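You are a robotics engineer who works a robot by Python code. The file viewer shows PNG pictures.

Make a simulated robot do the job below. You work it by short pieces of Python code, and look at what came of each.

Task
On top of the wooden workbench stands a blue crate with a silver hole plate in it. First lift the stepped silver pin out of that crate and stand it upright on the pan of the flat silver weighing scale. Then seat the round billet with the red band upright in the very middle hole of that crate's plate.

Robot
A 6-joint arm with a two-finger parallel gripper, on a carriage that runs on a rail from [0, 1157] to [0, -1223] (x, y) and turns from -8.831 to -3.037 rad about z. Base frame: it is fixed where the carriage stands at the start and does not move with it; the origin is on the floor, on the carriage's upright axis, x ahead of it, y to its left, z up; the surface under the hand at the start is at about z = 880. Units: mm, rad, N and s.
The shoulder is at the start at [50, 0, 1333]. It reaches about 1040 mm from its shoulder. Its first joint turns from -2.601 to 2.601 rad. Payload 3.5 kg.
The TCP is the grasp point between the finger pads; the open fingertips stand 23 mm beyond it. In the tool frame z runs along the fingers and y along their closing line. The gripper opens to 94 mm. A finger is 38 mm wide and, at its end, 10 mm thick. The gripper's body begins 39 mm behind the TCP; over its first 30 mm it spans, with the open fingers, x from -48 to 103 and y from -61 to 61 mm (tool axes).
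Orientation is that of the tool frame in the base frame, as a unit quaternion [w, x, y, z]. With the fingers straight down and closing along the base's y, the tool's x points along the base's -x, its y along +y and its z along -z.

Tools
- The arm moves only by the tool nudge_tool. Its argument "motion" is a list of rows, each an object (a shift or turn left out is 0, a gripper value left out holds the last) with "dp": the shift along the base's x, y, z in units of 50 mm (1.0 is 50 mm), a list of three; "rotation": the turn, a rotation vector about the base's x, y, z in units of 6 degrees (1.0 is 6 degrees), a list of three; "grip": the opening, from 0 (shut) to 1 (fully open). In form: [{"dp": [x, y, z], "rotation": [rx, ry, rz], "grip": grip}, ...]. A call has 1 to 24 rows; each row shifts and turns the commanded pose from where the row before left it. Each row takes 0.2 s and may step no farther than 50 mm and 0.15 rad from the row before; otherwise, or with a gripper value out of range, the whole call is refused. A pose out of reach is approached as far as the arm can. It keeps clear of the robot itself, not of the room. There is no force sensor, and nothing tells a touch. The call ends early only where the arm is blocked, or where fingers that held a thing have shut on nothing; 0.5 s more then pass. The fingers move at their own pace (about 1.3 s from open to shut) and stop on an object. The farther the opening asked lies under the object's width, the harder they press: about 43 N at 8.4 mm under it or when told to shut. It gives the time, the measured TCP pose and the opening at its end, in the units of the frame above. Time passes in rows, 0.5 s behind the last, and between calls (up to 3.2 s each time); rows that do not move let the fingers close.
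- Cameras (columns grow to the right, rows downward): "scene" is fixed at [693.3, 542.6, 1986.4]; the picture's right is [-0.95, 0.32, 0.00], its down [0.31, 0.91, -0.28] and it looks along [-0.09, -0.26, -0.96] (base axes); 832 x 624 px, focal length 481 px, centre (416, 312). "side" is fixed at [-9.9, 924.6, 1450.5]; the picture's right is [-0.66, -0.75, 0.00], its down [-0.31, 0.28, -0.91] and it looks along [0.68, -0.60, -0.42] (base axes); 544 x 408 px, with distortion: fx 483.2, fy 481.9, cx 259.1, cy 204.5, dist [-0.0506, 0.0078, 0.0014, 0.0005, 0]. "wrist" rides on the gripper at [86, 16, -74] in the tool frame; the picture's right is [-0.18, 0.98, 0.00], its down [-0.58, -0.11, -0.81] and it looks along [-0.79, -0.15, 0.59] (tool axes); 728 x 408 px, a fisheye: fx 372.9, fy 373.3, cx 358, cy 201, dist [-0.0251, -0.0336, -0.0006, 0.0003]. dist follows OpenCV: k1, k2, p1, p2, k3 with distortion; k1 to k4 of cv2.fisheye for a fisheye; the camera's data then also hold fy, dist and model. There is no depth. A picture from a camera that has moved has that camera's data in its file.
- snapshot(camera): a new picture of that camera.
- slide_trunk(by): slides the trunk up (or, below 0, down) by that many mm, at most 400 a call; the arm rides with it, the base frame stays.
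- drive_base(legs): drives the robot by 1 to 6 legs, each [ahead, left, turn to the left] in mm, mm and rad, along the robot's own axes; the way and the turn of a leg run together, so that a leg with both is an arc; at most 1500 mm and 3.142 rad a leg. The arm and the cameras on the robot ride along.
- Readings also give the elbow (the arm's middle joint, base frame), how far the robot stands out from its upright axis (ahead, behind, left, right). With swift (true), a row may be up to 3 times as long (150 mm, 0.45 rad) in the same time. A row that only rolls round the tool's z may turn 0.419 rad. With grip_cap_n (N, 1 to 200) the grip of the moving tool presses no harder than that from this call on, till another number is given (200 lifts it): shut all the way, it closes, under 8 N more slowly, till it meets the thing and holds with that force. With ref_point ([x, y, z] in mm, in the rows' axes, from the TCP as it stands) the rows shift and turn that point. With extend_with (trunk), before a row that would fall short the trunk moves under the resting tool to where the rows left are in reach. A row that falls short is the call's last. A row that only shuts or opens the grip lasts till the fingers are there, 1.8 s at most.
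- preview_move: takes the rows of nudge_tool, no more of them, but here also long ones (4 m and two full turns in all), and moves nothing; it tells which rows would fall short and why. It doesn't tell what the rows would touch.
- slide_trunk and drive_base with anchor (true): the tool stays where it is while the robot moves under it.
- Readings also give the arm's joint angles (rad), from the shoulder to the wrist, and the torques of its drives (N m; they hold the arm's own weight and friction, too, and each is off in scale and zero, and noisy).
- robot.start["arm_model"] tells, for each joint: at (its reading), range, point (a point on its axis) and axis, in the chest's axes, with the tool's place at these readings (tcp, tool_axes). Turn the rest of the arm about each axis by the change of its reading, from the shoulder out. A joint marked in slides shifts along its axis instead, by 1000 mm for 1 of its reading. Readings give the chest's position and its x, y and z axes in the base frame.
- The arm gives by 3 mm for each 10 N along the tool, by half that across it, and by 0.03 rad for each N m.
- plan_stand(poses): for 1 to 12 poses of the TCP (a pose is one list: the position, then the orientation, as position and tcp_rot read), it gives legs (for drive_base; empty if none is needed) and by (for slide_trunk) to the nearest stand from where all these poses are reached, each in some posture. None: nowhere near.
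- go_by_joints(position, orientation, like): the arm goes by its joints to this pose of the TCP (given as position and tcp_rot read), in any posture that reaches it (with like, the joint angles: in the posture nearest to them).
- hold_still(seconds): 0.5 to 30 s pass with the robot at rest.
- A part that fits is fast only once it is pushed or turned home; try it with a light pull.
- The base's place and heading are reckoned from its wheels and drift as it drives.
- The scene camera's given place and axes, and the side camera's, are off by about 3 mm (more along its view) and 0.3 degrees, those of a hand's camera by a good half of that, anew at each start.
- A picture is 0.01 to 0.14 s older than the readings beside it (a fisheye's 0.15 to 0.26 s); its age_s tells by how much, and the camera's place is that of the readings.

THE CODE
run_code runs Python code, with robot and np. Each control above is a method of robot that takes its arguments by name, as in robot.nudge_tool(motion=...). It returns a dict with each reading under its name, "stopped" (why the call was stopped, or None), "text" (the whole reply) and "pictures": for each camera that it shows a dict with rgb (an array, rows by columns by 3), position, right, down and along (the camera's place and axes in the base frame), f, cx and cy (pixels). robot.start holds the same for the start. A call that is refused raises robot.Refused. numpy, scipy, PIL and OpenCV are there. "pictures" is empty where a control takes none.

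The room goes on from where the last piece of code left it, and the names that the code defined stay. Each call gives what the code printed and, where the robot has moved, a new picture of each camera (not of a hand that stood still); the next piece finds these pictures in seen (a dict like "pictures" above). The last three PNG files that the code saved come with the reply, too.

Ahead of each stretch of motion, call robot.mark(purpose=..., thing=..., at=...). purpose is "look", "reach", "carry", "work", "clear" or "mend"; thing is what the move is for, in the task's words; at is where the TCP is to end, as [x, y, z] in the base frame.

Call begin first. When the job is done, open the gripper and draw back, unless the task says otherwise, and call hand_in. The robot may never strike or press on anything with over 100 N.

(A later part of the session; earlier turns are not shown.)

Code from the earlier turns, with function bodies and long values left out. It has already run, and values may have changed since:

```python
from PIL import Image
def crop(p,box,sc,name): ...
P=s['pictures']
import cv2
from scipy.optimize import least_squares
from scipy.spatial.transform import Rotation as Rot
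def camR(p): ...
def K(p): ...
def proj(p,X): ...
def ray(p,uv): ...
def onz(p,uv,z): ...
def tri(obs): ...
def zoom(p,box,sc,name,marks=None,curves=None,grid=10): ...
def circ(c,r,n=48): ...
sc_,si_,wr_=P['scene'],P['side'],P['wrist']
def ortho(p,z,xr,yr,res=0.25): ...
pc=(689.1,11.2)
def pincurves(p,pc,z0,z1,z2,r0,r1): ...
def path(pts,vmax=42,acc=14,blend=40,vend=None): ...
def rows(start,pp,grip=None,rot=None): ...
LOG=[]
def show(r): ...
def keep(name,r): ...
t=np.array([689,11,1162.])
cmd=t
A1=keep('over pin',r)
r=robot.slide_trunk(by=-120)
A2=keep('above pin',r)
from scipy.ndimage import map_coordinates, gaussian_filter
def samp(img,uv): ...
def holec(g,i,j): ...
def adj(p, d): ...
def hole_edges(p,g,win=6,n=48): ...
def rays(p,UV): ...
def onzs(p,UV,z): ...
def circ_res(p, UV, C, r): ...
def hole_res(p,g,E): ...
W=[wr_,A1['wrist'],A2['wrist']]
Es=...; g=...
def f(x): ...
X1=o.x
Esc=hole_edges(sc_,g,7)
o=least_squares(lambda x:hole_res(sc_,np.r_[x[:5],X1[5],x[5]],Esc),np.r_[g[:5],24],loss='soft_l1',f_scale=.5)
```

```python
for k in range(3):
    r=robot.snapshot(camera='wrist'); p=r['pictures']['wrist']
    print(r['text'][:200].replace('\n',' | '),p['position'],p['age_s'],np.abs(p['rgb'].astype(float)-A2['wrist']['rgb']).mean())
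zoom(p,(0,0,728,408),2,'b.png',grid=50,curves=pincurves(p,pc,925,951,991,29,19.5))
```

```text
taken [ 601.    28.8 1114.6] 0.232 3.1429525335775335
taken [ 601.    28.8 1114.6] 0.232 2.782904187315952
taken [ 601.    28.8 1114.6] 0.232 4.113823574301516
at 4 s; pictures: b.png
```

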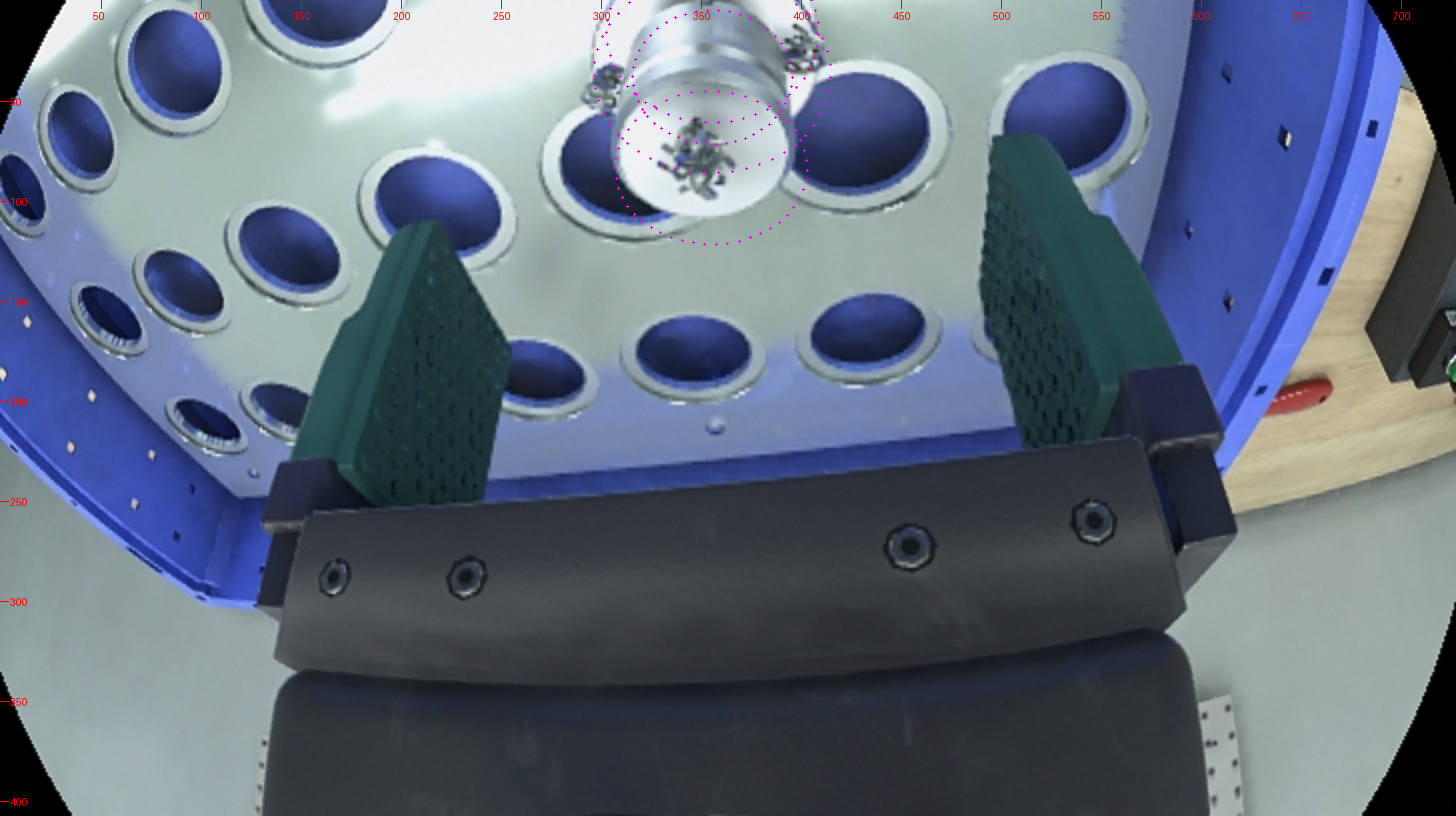

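```python
r=robot.hold_still(seconds=0.5)
A3=keep('above pin settled',r)
g=X1[:7].copy()
W=[wr_,A1['wrist'],A3['wrist']]
Es=[hole_edges(p,g,4) for p in W]
o=least_squares(f,np.r_[g,np.zeros(12)],loss='soft_l1',f_scale=.5,x_scale=[1,1,.01,1,1,1,1]+[.003]*3+[1]*9)
print([len(E) for E in Es],np.round(o.x,4).tolist(),np.median(np.abs(o.fun)))
X1=o.x; g=X1[:7].copy()
pa=adj(W[2],np.r_[X1[7:10],X1[16:19]])
zoom(pa,(270,0,450,150),7,'a.png',curves=pincurves(pa,pc,924,951,991,29,19.5))
```

```text
{'time_s': 4.9, 'position': [689.5, 11.1, 1042.0], 'tcp_rot': [-0.001, 0.0, 1.0, 0.0], 'width': 93.9, 'joint angles': [-0.017, 0.0, 0.122, 0.115, 0.0, -1.571, 0.017], 'joint torques': [0.04, 0.0, -0.03, 0.0, 0.01, -0.03, 0.01], 'chest position': [-0.2, 0.1, 1213.2], 'robot x, y, heading': [-3.1, 1.8, 0.002], 'stopped': None}
  cam [ 601.1   27.  1114.7]
[513, 532, 484] [740.1737, -102.3091, -0.0007, 99.5586, 74.8602, 919.6454, 24.4998, 0.0018, 0.0007, -0.0014, -0.162, 0.0406, -0.0543, -0.0735, -1.5852, -0.2578, 0.3663, 0.3683, 0.6338] 0.1624043173804475
at 5 s; pictures: scene, wrist, side, a.png
```

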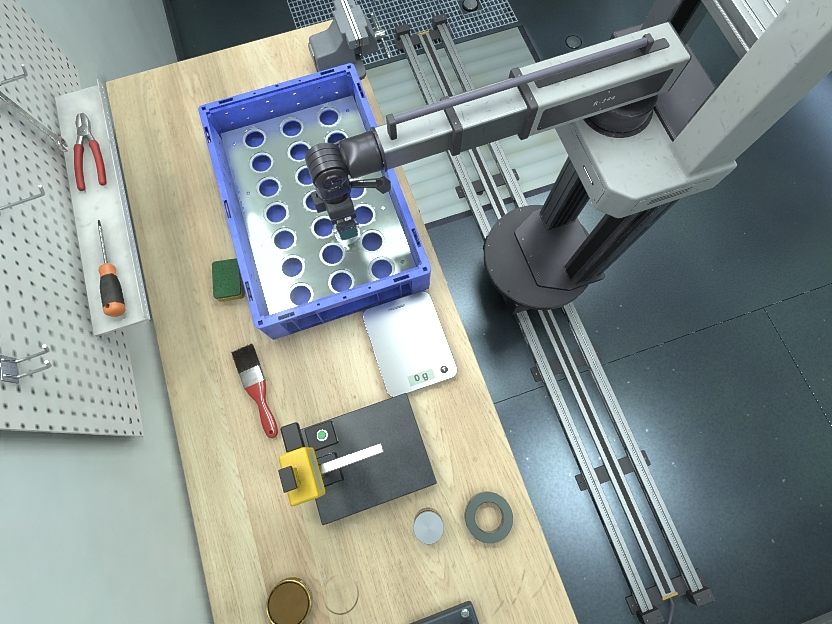

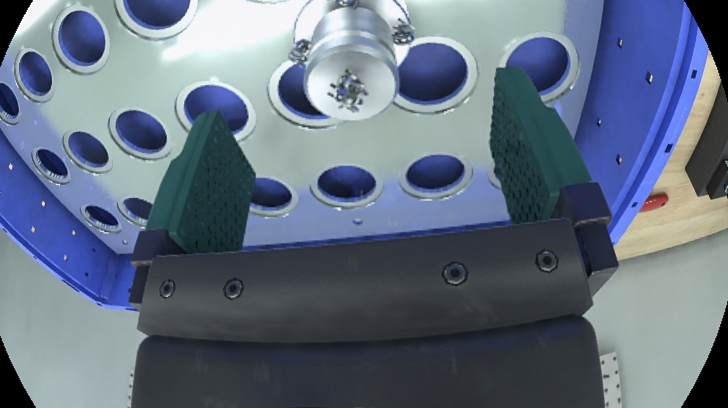

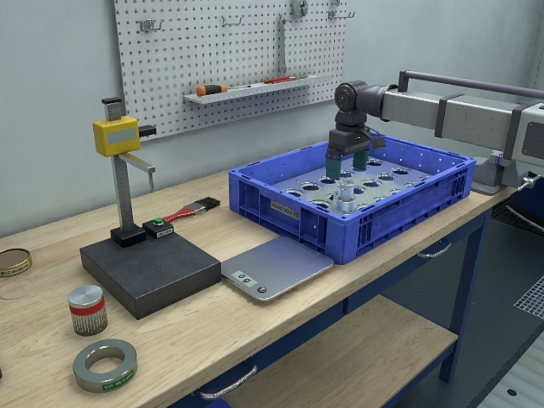

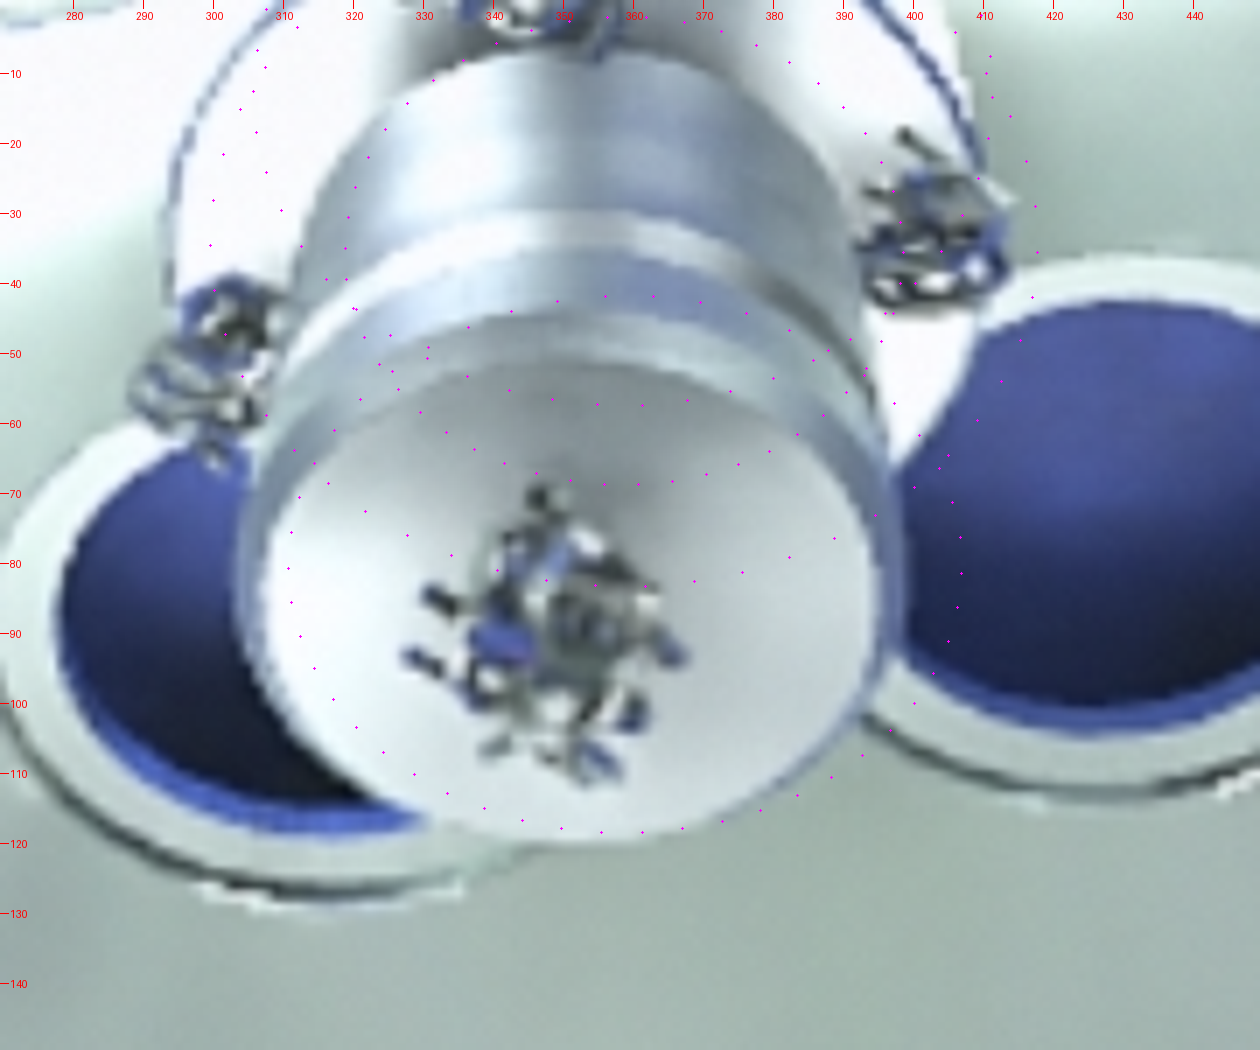

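```python
robot.mark(purpose='reach',thing='stepped silver pin',at=[690,9,983])
r=robot.slide_trunk(by=-59); cmd[2]-=59; show(r)
r=robot.nudge_tool(motion=[{'dp':[1/50,-2/50,0],'grip':0.7},{'grip':0.0}]); cmd[:2]+=[1,-2]
A4=keep('pin gripped',r)
for n,r_,p in LOG: print(n,np.round(Rot.from_matrix(camR(p['wrist'])@camR(wr_).T).as_rotvec()*1000,2))
zoom(A4['side'],(300,130,400,230),10,'a.png')
```

```text
{'time_s': 6.2, 'position': [688.2, 11.4, 982.9], 'tcp_rot': [-0.001, 0.0, 1.0, 0.0], 'width': 93.9, 'joint angles': [-0.017, 0.0, 0.122, 0.117, 0.0, -1.571, 0.017], 'joint torques': [0.11, 0.05, -0.15, -0.12, 0.0, -0.01, 0.02], 'chest position': [0.1, -0.1, 1154.5], 'robot x, y, heading': [-3.1, 1.8, 0.002], 'stopped': None}
{'time_s': 7.4, 'position': [689.5, 9.4, 982.6], 'tcp_rot': [-0.001, 0.0, 1.0, 0.0], 'width': 39.4, 'joint angles': [-0.016, 0.0, 0.124, 0.117, 0.0, -1.571, 0.016], 'joint torques': [0.13, 0.05, -0.71, -0.13, -0.04, -0.06, 0.02], 'chest position': [0.1, -0.1, 1154.5], 'robot x, y, heading': [-3.1, 1.8, 0.002], 'stopped': None}
  cam [ 604.2   25.4 1056.9]
start [0. 0. 0.]
over pin [-1.42 -0.84 -0.62]
above pin [-2.09 -0.4  -0.92]
above pin settled [-1.65  0.95 -1.88]
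pin gripped [-1.29  0.21 -1.18]
at 7 s; pictures: scene, wrist, side, a.png
```

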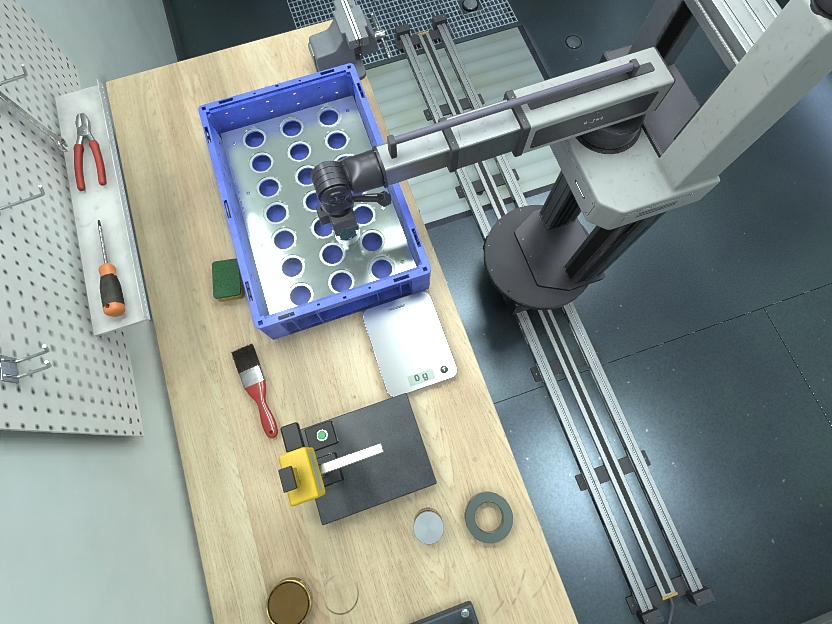

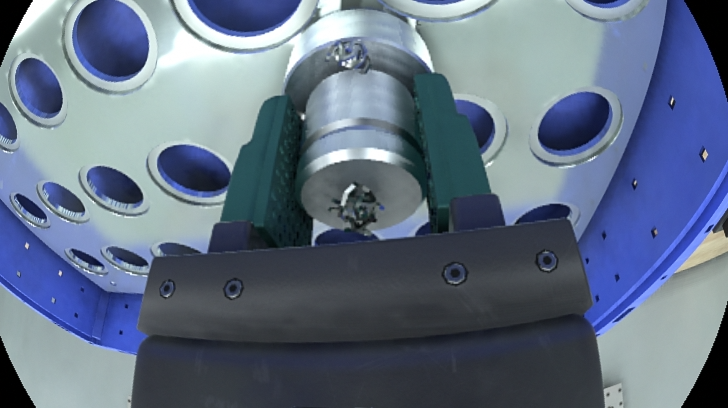

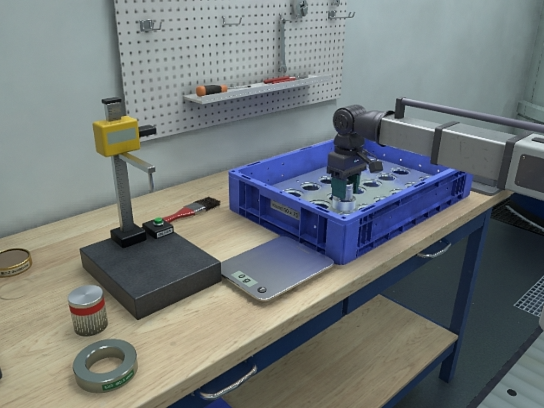

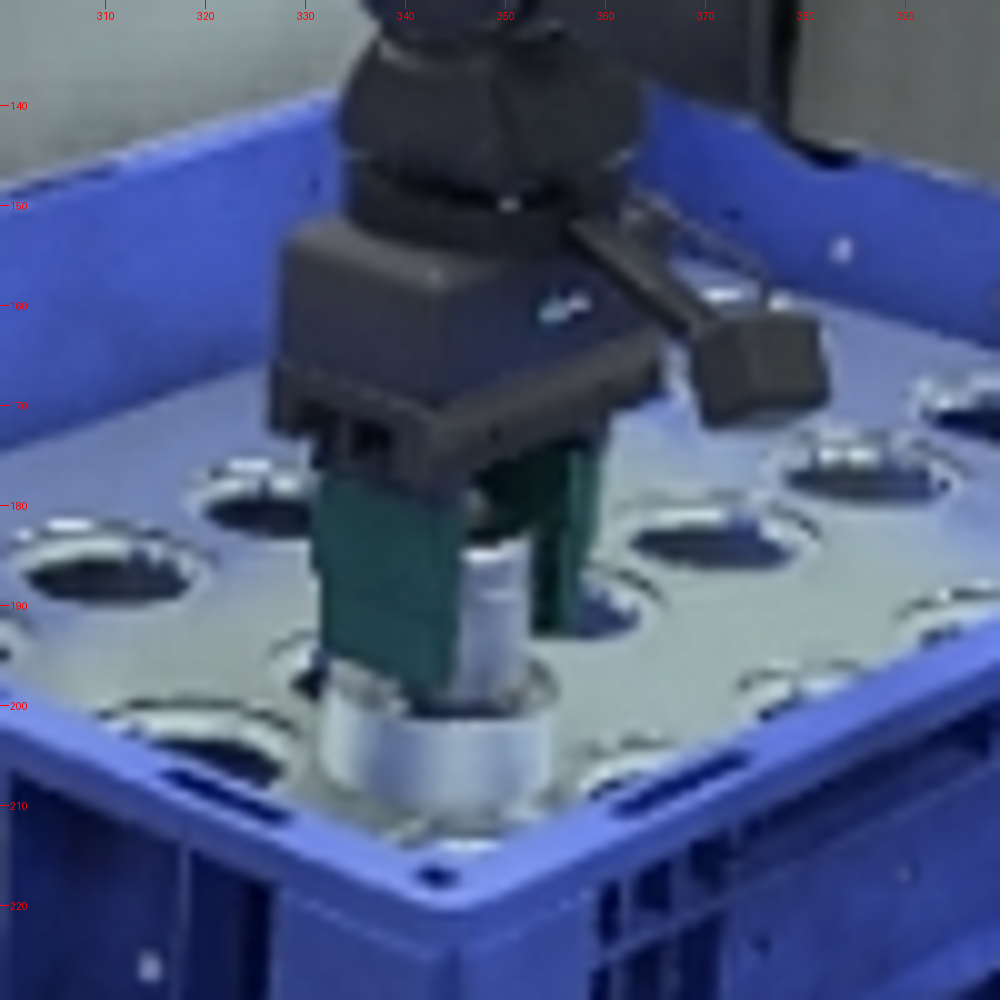

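```python
robot.mark(purpose='carry',thing='stepped silver pin',at=[631,300,959])
r=robot.slide_trunk(by=108); cmd[2]+=108; show(r)
assert r['width']>35 and not r['stopped']
t=np.array([631,300,cmd[2]])
r=robot.nudge_tool(motion=rows(cmd,path([cmd,t],vmax=40,acc=12))); cmd=t
A5=keep('over scale',r)
zoom(A5['wrist'],(0,0,728,408),2,'a.png',grid=50)
zoom(wr_,(455,0,525,50),14,'b.png')
```

```text
{'time_s': 9.2, 'position': [690.6, 10.5, 1091.1], 'tcp_rot': [-0.001, 0.0, 1.0, 0.0], 'width': 39.4, 'joint angles': [-0.016, 0.0, 0.124, 0.117, 0.0, -1.571, 0.016], 'joint torques': [0.07, 0.08, -0.28, -0.26, -0.03, -0.03, 0.0], 'chest position': [0.7, -0.4, 1263.3], 'robot x, y, heading': [-3.1, 1.8, 0.002], 'stopped': None}
{'time_s': 11.6, 'position': [630.2, 301.9, 1090.5], 'tcp_rot': [-0.001, 0.0, 1.0, 0.0], 'width': 39.4, 'joint angles': [-0.48, 0.0, 0.129, 0.124, 0.0, -1.571, 0.48], 'joint torques': [-0.11, 0.05, 0.21, 0.18, 0.09, 0.07, 0.01], 'chest position': [0.5, -0.2, 1263.3], 'robot x, y, heading': [-3.1, 1.8, 0.002], 'stopped': None}
  cam [ 543.9  316.4 1164.3]
at 12 s; pictures: scene, wrist, side, a.png, b.png
```

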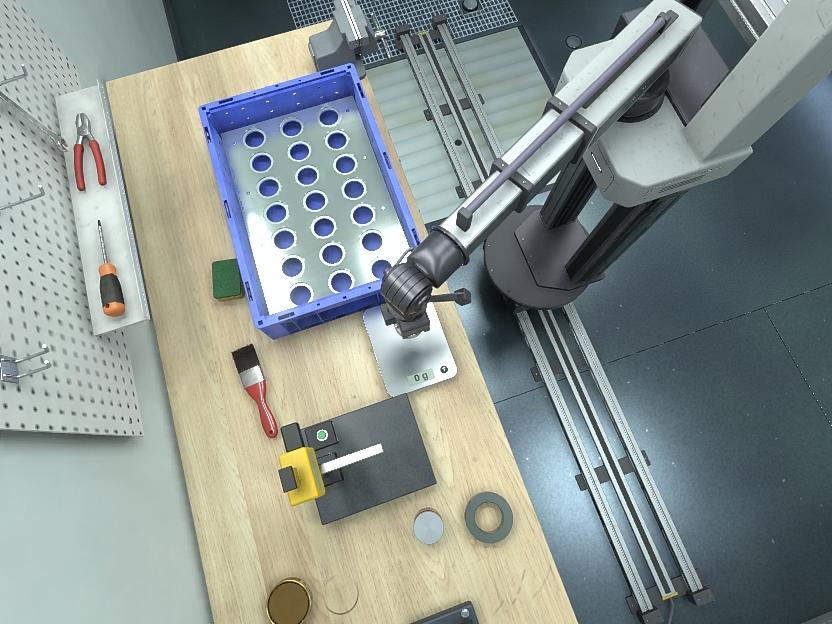

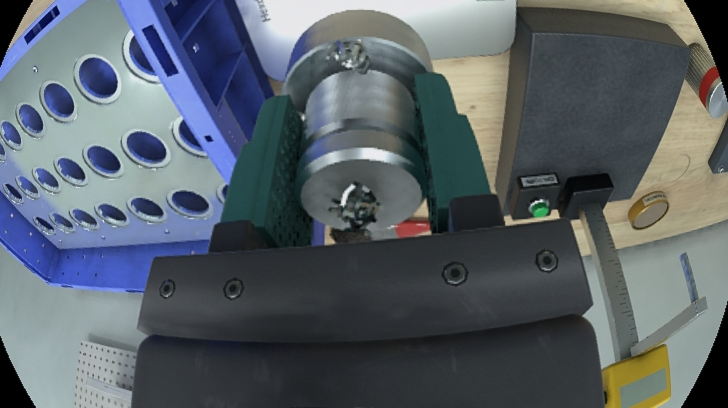

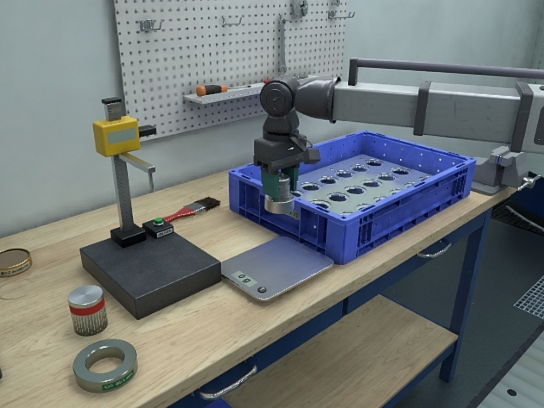

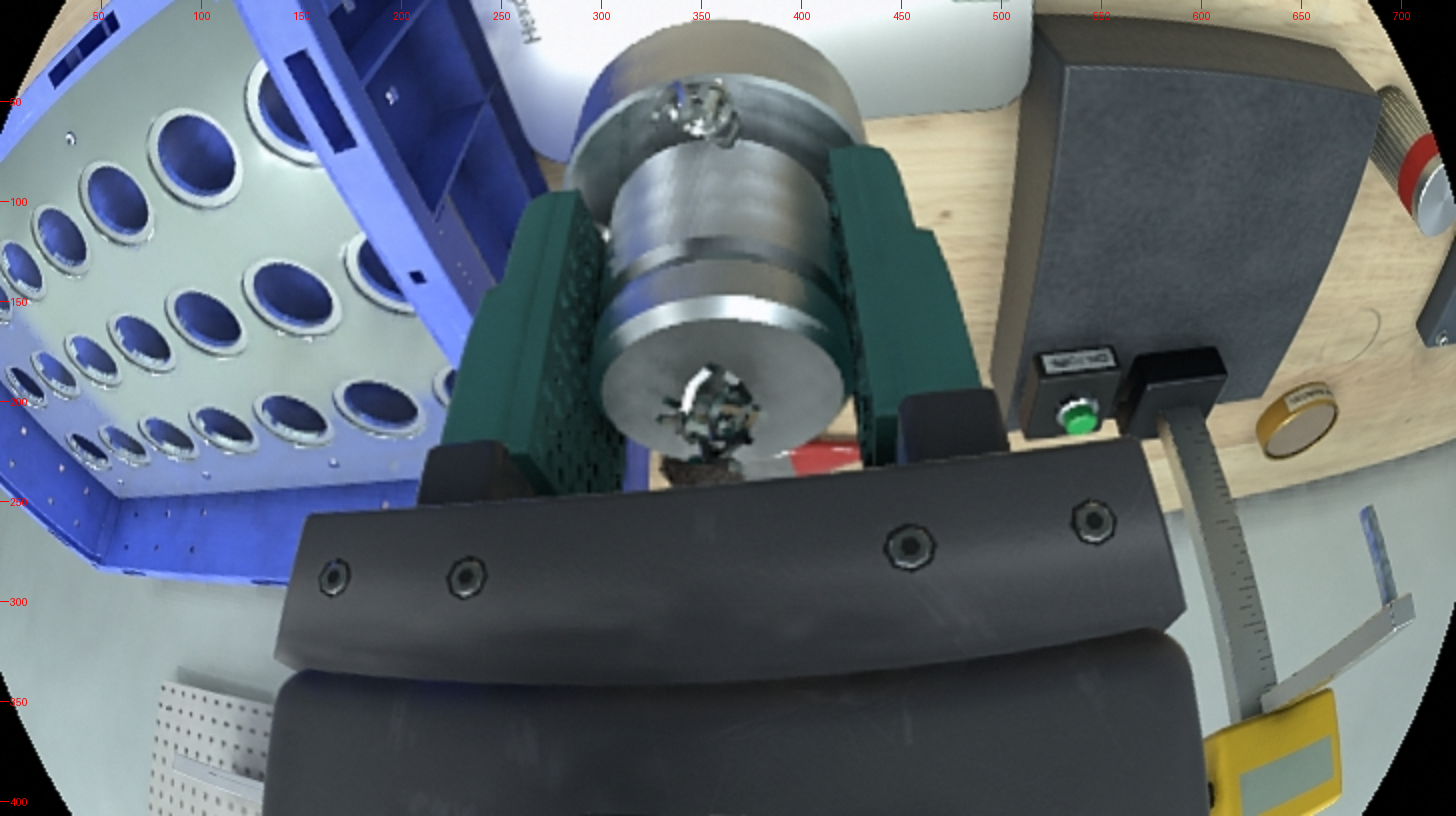

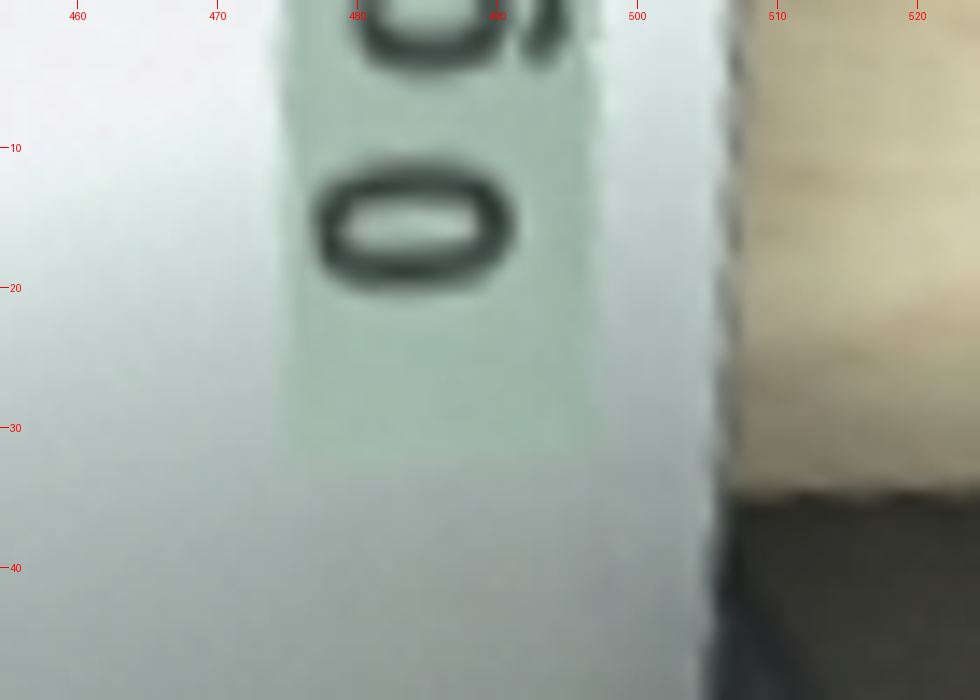

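```python
r=robot.slide_trunk(by=959.5-cmd[2]); cmd[2]=959.5; show(r)
r=robot.hold_still(seconds=0.5)
A6=keep('pin on pan',r)
zoom(A6['side'],(215,195,335,305),10,'a.png')
zoom(A6['scene'],(360,290,470,400),8,'b.png')
```

```text
{'time_s': 13.6, 'position': [630.9, 301.6, 959.3], 'tcp_rot': [-0.001, 0.0, 1.0, 0.0], 'width': 39.4, 'joint angles': [-0.478, 0.0, 0.129, 0.124, 0.0, -1.571, 0.478], 'joint torques': [0.05, 0.03, -0.14, -0.19, 0.03, 0.01, 0.0], 'chest position': [0.3, 0.0, 1132.3], 'robot x, y, heading': [-3.1, 1.8, 0.002], 'stopped': None}
{'time_s': 14.2, 'position': [630.9, 301.7, 959.3], 'tcp_rot': [-0.001, 0.0, 1.0, 0.0], 'width': 39.4, 'joint angles': [-0.478, 0.0, 0.129, 0.124, 0.0, -1.571, 0.478], 'joint torques': [0.06, 0.06, 0.18, 0.22, 0.0, -0.04, 0.0], 'chest position': [0.3, 0.1, 1132.4], 'robot x, y, heading': [-3.1, 1.8, 0.002], 'stopped': None}
  cam [ 543.1  318.2 1034. ]
at 14 s; pictures: scene, wrist, side, a.png, b.png
```

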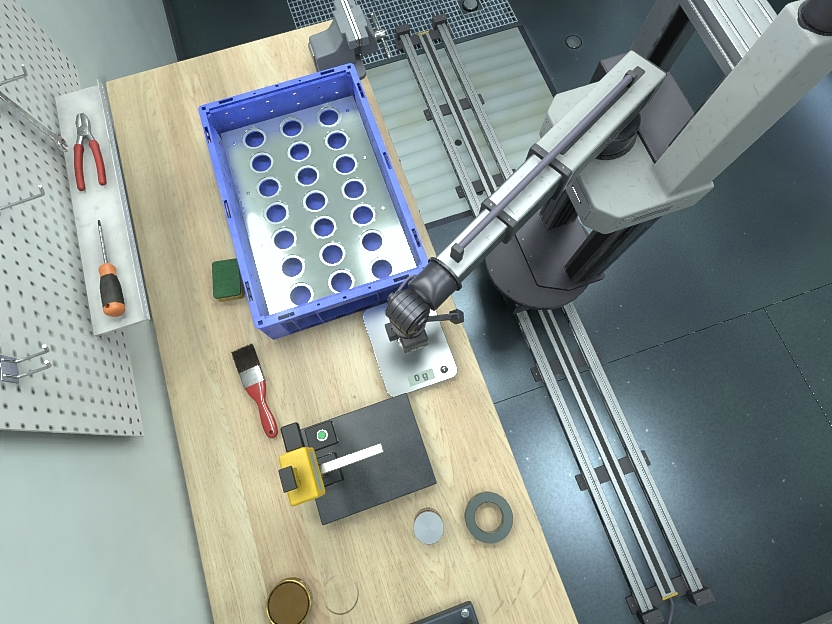

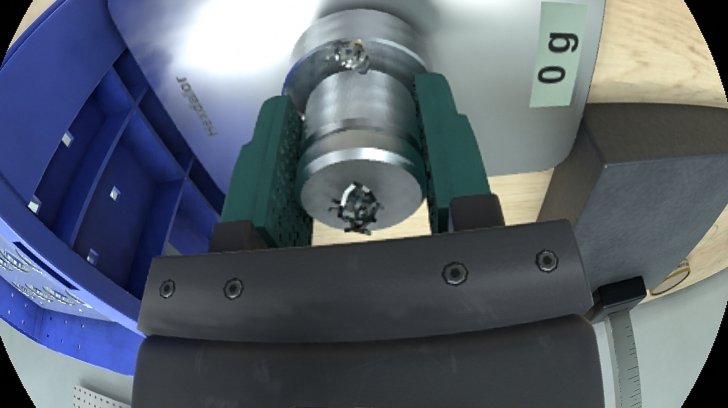

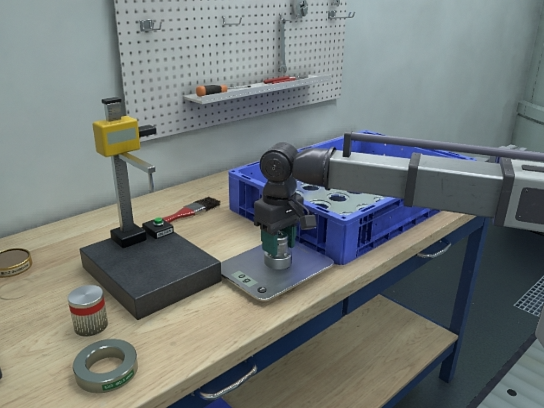

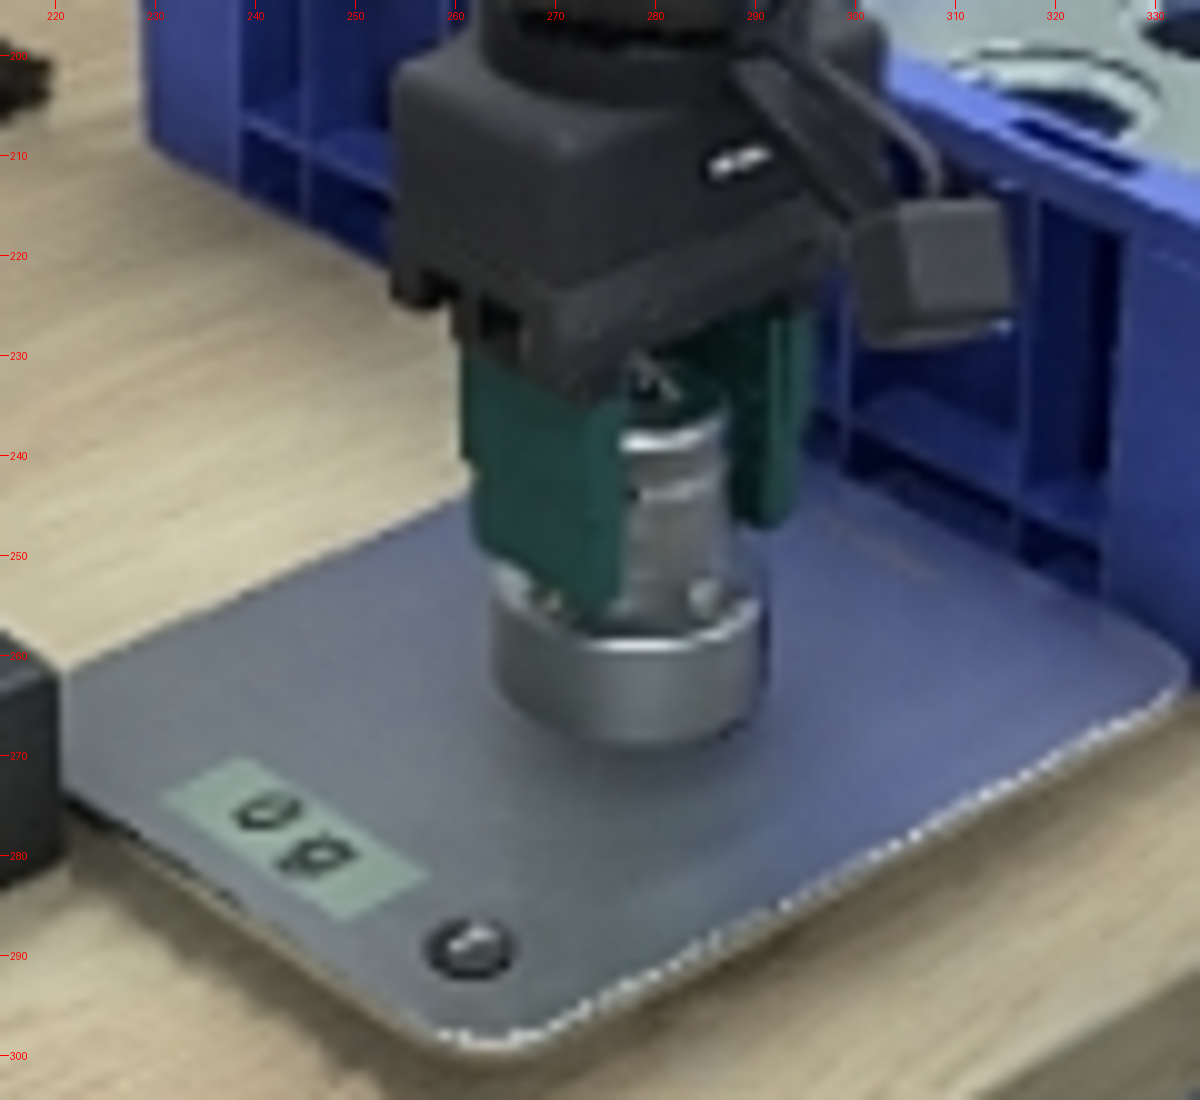

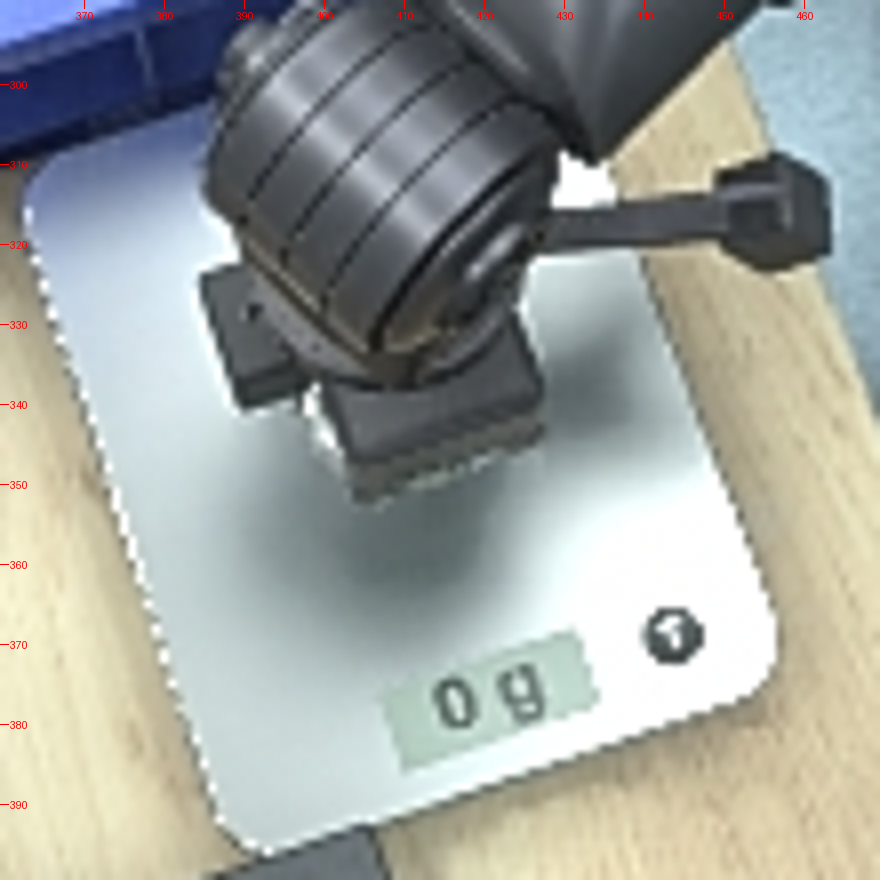

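```python
zoom(A6['wrist'],(515,0,600,120),9,'a.png')
# camera height above the ledge at the moment of gripping
E4=hole_edges(A4['wrist'],g,4)
o=least_squares(lambda d:np.r_[hole_res(adj(A4['wrist'],d),g,E4),(d[:3]-X1[7:10])/.003],np.zeros(6),loss='soft_l1',f_scale=.5,x_scale=[.003]*3+[1]*3)
print(len(E4),np.round(o.x,4).tolist(),np.median(np.abs(o.fun)),adj(A4['wrist'],o.x)['position'])
d=np.r_[X1[7:10],0,0,0]
w0,w6=adj(wr_,d),adj(A6['wrist'],d)
print(tri([(w0,(484,15.6)),(w6,(551,73.5))]))
for z in (895,897,899):
    Q=onzs(w6,[(540.7,1),(584,2.5),(569.5,105),(529,106)],z); print(z,Q[:,:2].round(1).tolist(),np.linalg.norm(Q[0]-Q[3]),np.linalg.norm(Q[1]-Q[2]))
```

```text
323 [0.0026, 0.0012, -0.0009, -1.3556, -0.0496, -0.2875] 0.259091925988505 [ 602.84   25.35 1056.61]
(array([642.44, 389.77, 900.42]), [array([ 0.6, -0.8]), array([-1.4,  1.6])])
895 [[605.9, 383.8], [605.0, 406.4], [666.6, 408.4], [665.8, 383.7]] 59.946948499625364 61.630968865058485
897 [[605.0, 382.8], [604.2, 405.2], [664.9, 407.1], [664.1, 382.8]] 59.08440247804796 60.744192334625865
899 [[604.1, 381.9], [603.3, 403.9], [663.1, 405.8], [662.3, 381.8]] 58.221856456470675 59.85741580419336
at 14 s; pictures: a.png
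```

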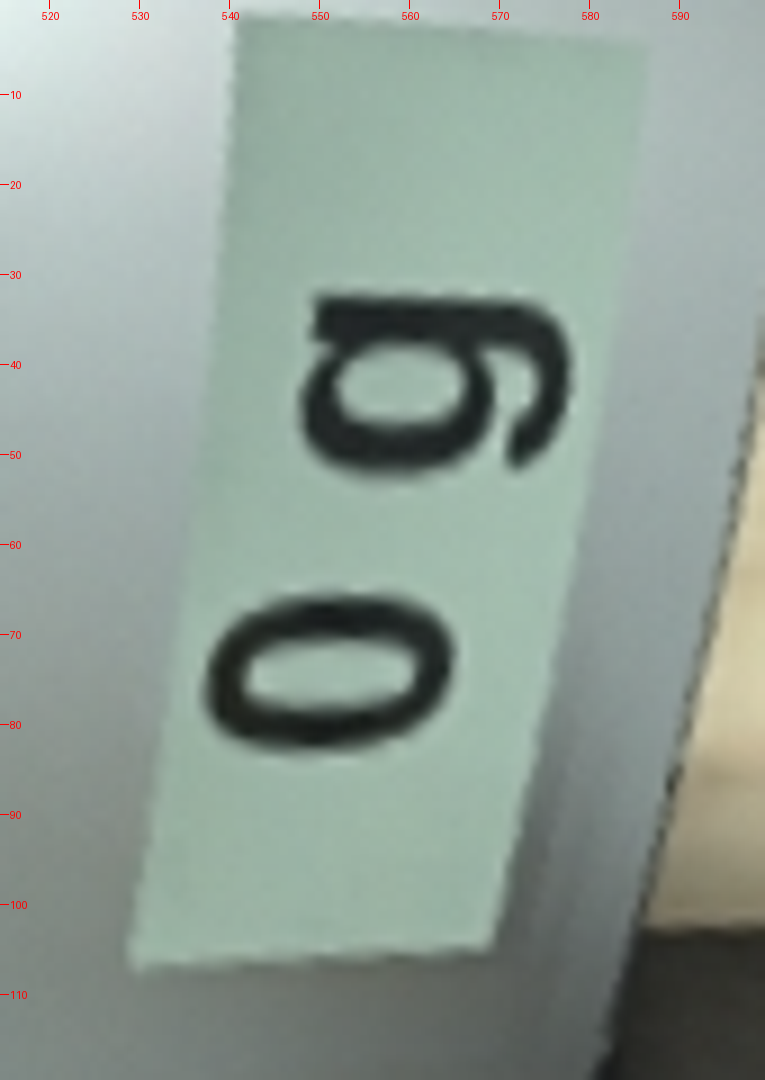

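```python
r=robot.slide_trunk(by=-2.0); cmd[2]-=2; show(r)
r=robot.hold_still(seconds=0.5)
A7=keep('pin on pan 2',r)
```

```text
{'time_s': 14.7, 'position': [630.0, 301.2, 957.0], 'tcp_rot': [-0.001, 0.0, 1.0, 0.0], 'width': 39.4, 'joint angles': [-0.48, 0.0, 0.129, 0.124, 0.0, -1.571, 0.48], 'joint torques': [0.04, 0.04, 0.24, 0.23, 0.02, -0.04, 0.01], 'chest position': [0.6, -0.4, 1129.4], 'robot x, y, heading': [-3.1, 1.8, 0.002], 'stopped': None}
{'time_s': 15.2, 'position': [630.1, 301.2, 957.2], 'tcp_rot': [-0.001, 0.0, 1.0, 0.0], 'width': 39.4, 'joint angles': [-0.48, 0.0, 0.129, 0.124, 0.0, -1.571, 0.48], 'joint torques': [0.06, 0.05, -0.02, -0.06, 0.02, -0.03, 0.02], 'chest position': [0.6, -0.4, 1129.6], 'robot x, y, heading': [-3.1, 1.8, 0.002], 'stopped': None}
  cam [ 543.1  317.8 1032.9]
at 15 s; pictures: scene, wrist, side
```

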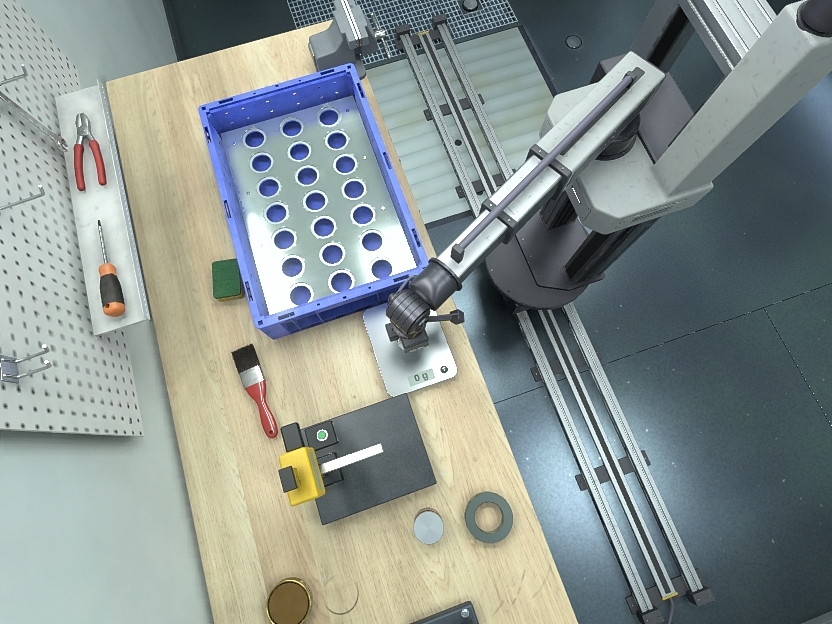

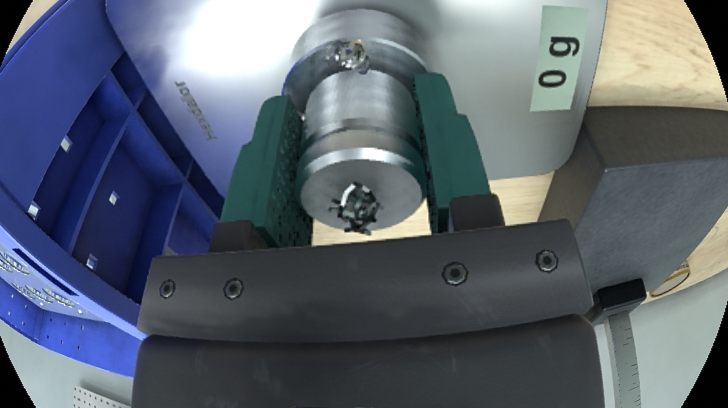

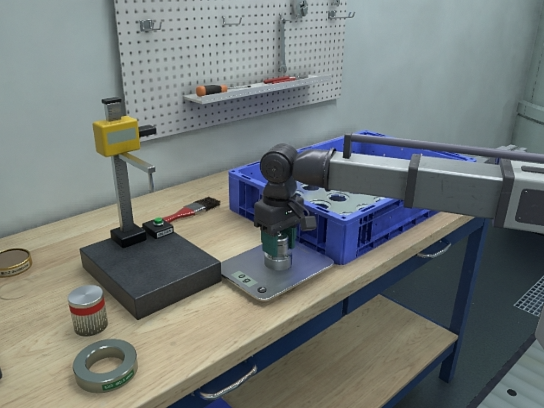

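```python
def shift(a,b,box):
    x0,y0,x1,y1=box
    ga=cv2.cvtColor(a['rgb'],cv2.COLOR_RGB2GRAY).astype(np.float32); gb=cv2.cvtColor(b['rgb'],cv2.COLOR_RGB2GRAY).astype(np.float32)
    M=np.array([[1,0,x0],[0,1,y0]],np.float32)
    cc,M=cv2.findTransformECC(ga[y0:y1,x0:x1].copy(),gb,M,cv2.MOTION_TRANSLATION,(3,200,1e-6),None,3)
    return np.round([M[0,2]-x0,M[1,2]-y0,cc],2)
for n,a,b in [('4-5',A4,A5),('5-6',A5,A6),('6-7',A6,A7)]:
    print(n,shift(a['wrist'],b['wrist'],(325,178,385,228)),shift(a['wrist'],b['wrist'],(325,38,375,75)))
print('zero',shift(A6['wrist'],A7['wrist'],(535,28,582,90)))
print('side pin',shift(A6['side'],A7['side'],(262,250,292,266)),'side wrist',shift(A6['side'],A7['side'],(260,145,300,185)))
w7=adj(A7['wrist'],d)
for nm,a,b in [('zero',(484,15.7),(551.2,74.4)),('c1',(475.2,32.7),(528.6,107.2)),('c2',(496.3,32.2),(569.2,104.7))]:
    print(nm,tri([(w0,a),(w6,b)]))
# plate top from rivets in wrist pictures
w1=adj(A1['wrist'],np.r_[X1[7:10],X1[13:16]])
print('rivet',tri([(w1,(356.5,133)),(pa,(358,221))]))
ims=[]
for A in (A4,A6,A7):
    zoom(A['wrist'],(270,0,450,60),7,'t.png'); ims.append(np.array(Image.open('t.png')))
import os; os.remove('t.png')
Image.fromarray(np.vstack(ims)).save('a.png')
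zoom(A7['side'],(250,225,305,285),16,'b.png',curves=[proj(si_,circ((631,301,z),30)) for z in (899,)])
zoom(A4['side'],(320,170,375,230),16,'c.png',curves=[proj(si_,circ((690,10,z),30)) for z in (925,)])
```

```text
4-5 [-0.11  0.14  0.96] [0.04 0.02 0.77]
5-6 [ 0.02 -0.02  0.97] [-0.14  0.1   0.89]
6-7 [ 0.   -0.03  1.  ] [ 0.01 -0.05  1.  ]
zero [0.91 3.99 1.  ]
side pin [-0.06  0.9   0.88] side wrist [0.2  1.12 0.99]
zero (array([642.08, 389.41, 901.52]), [array([ 0.6, -0.7]), array([-1.3,  1.5])])
c1 (array([663.  , 380.53, 899.84]), [array([ 0.8, -0.6]), array([-1.6,  1.1])])
c2 (array([662.24, 403.3 , 901.17]), [array([ 0.9, -1. ]), array([-1.9,  2. ])])
rivet (array([890.9 , -27.52, 923.24]), [array([ 0.2, -0. ]), array([-0.2,  0. ])])
at 15 s; pictures: a.png, b.png, c.png
```

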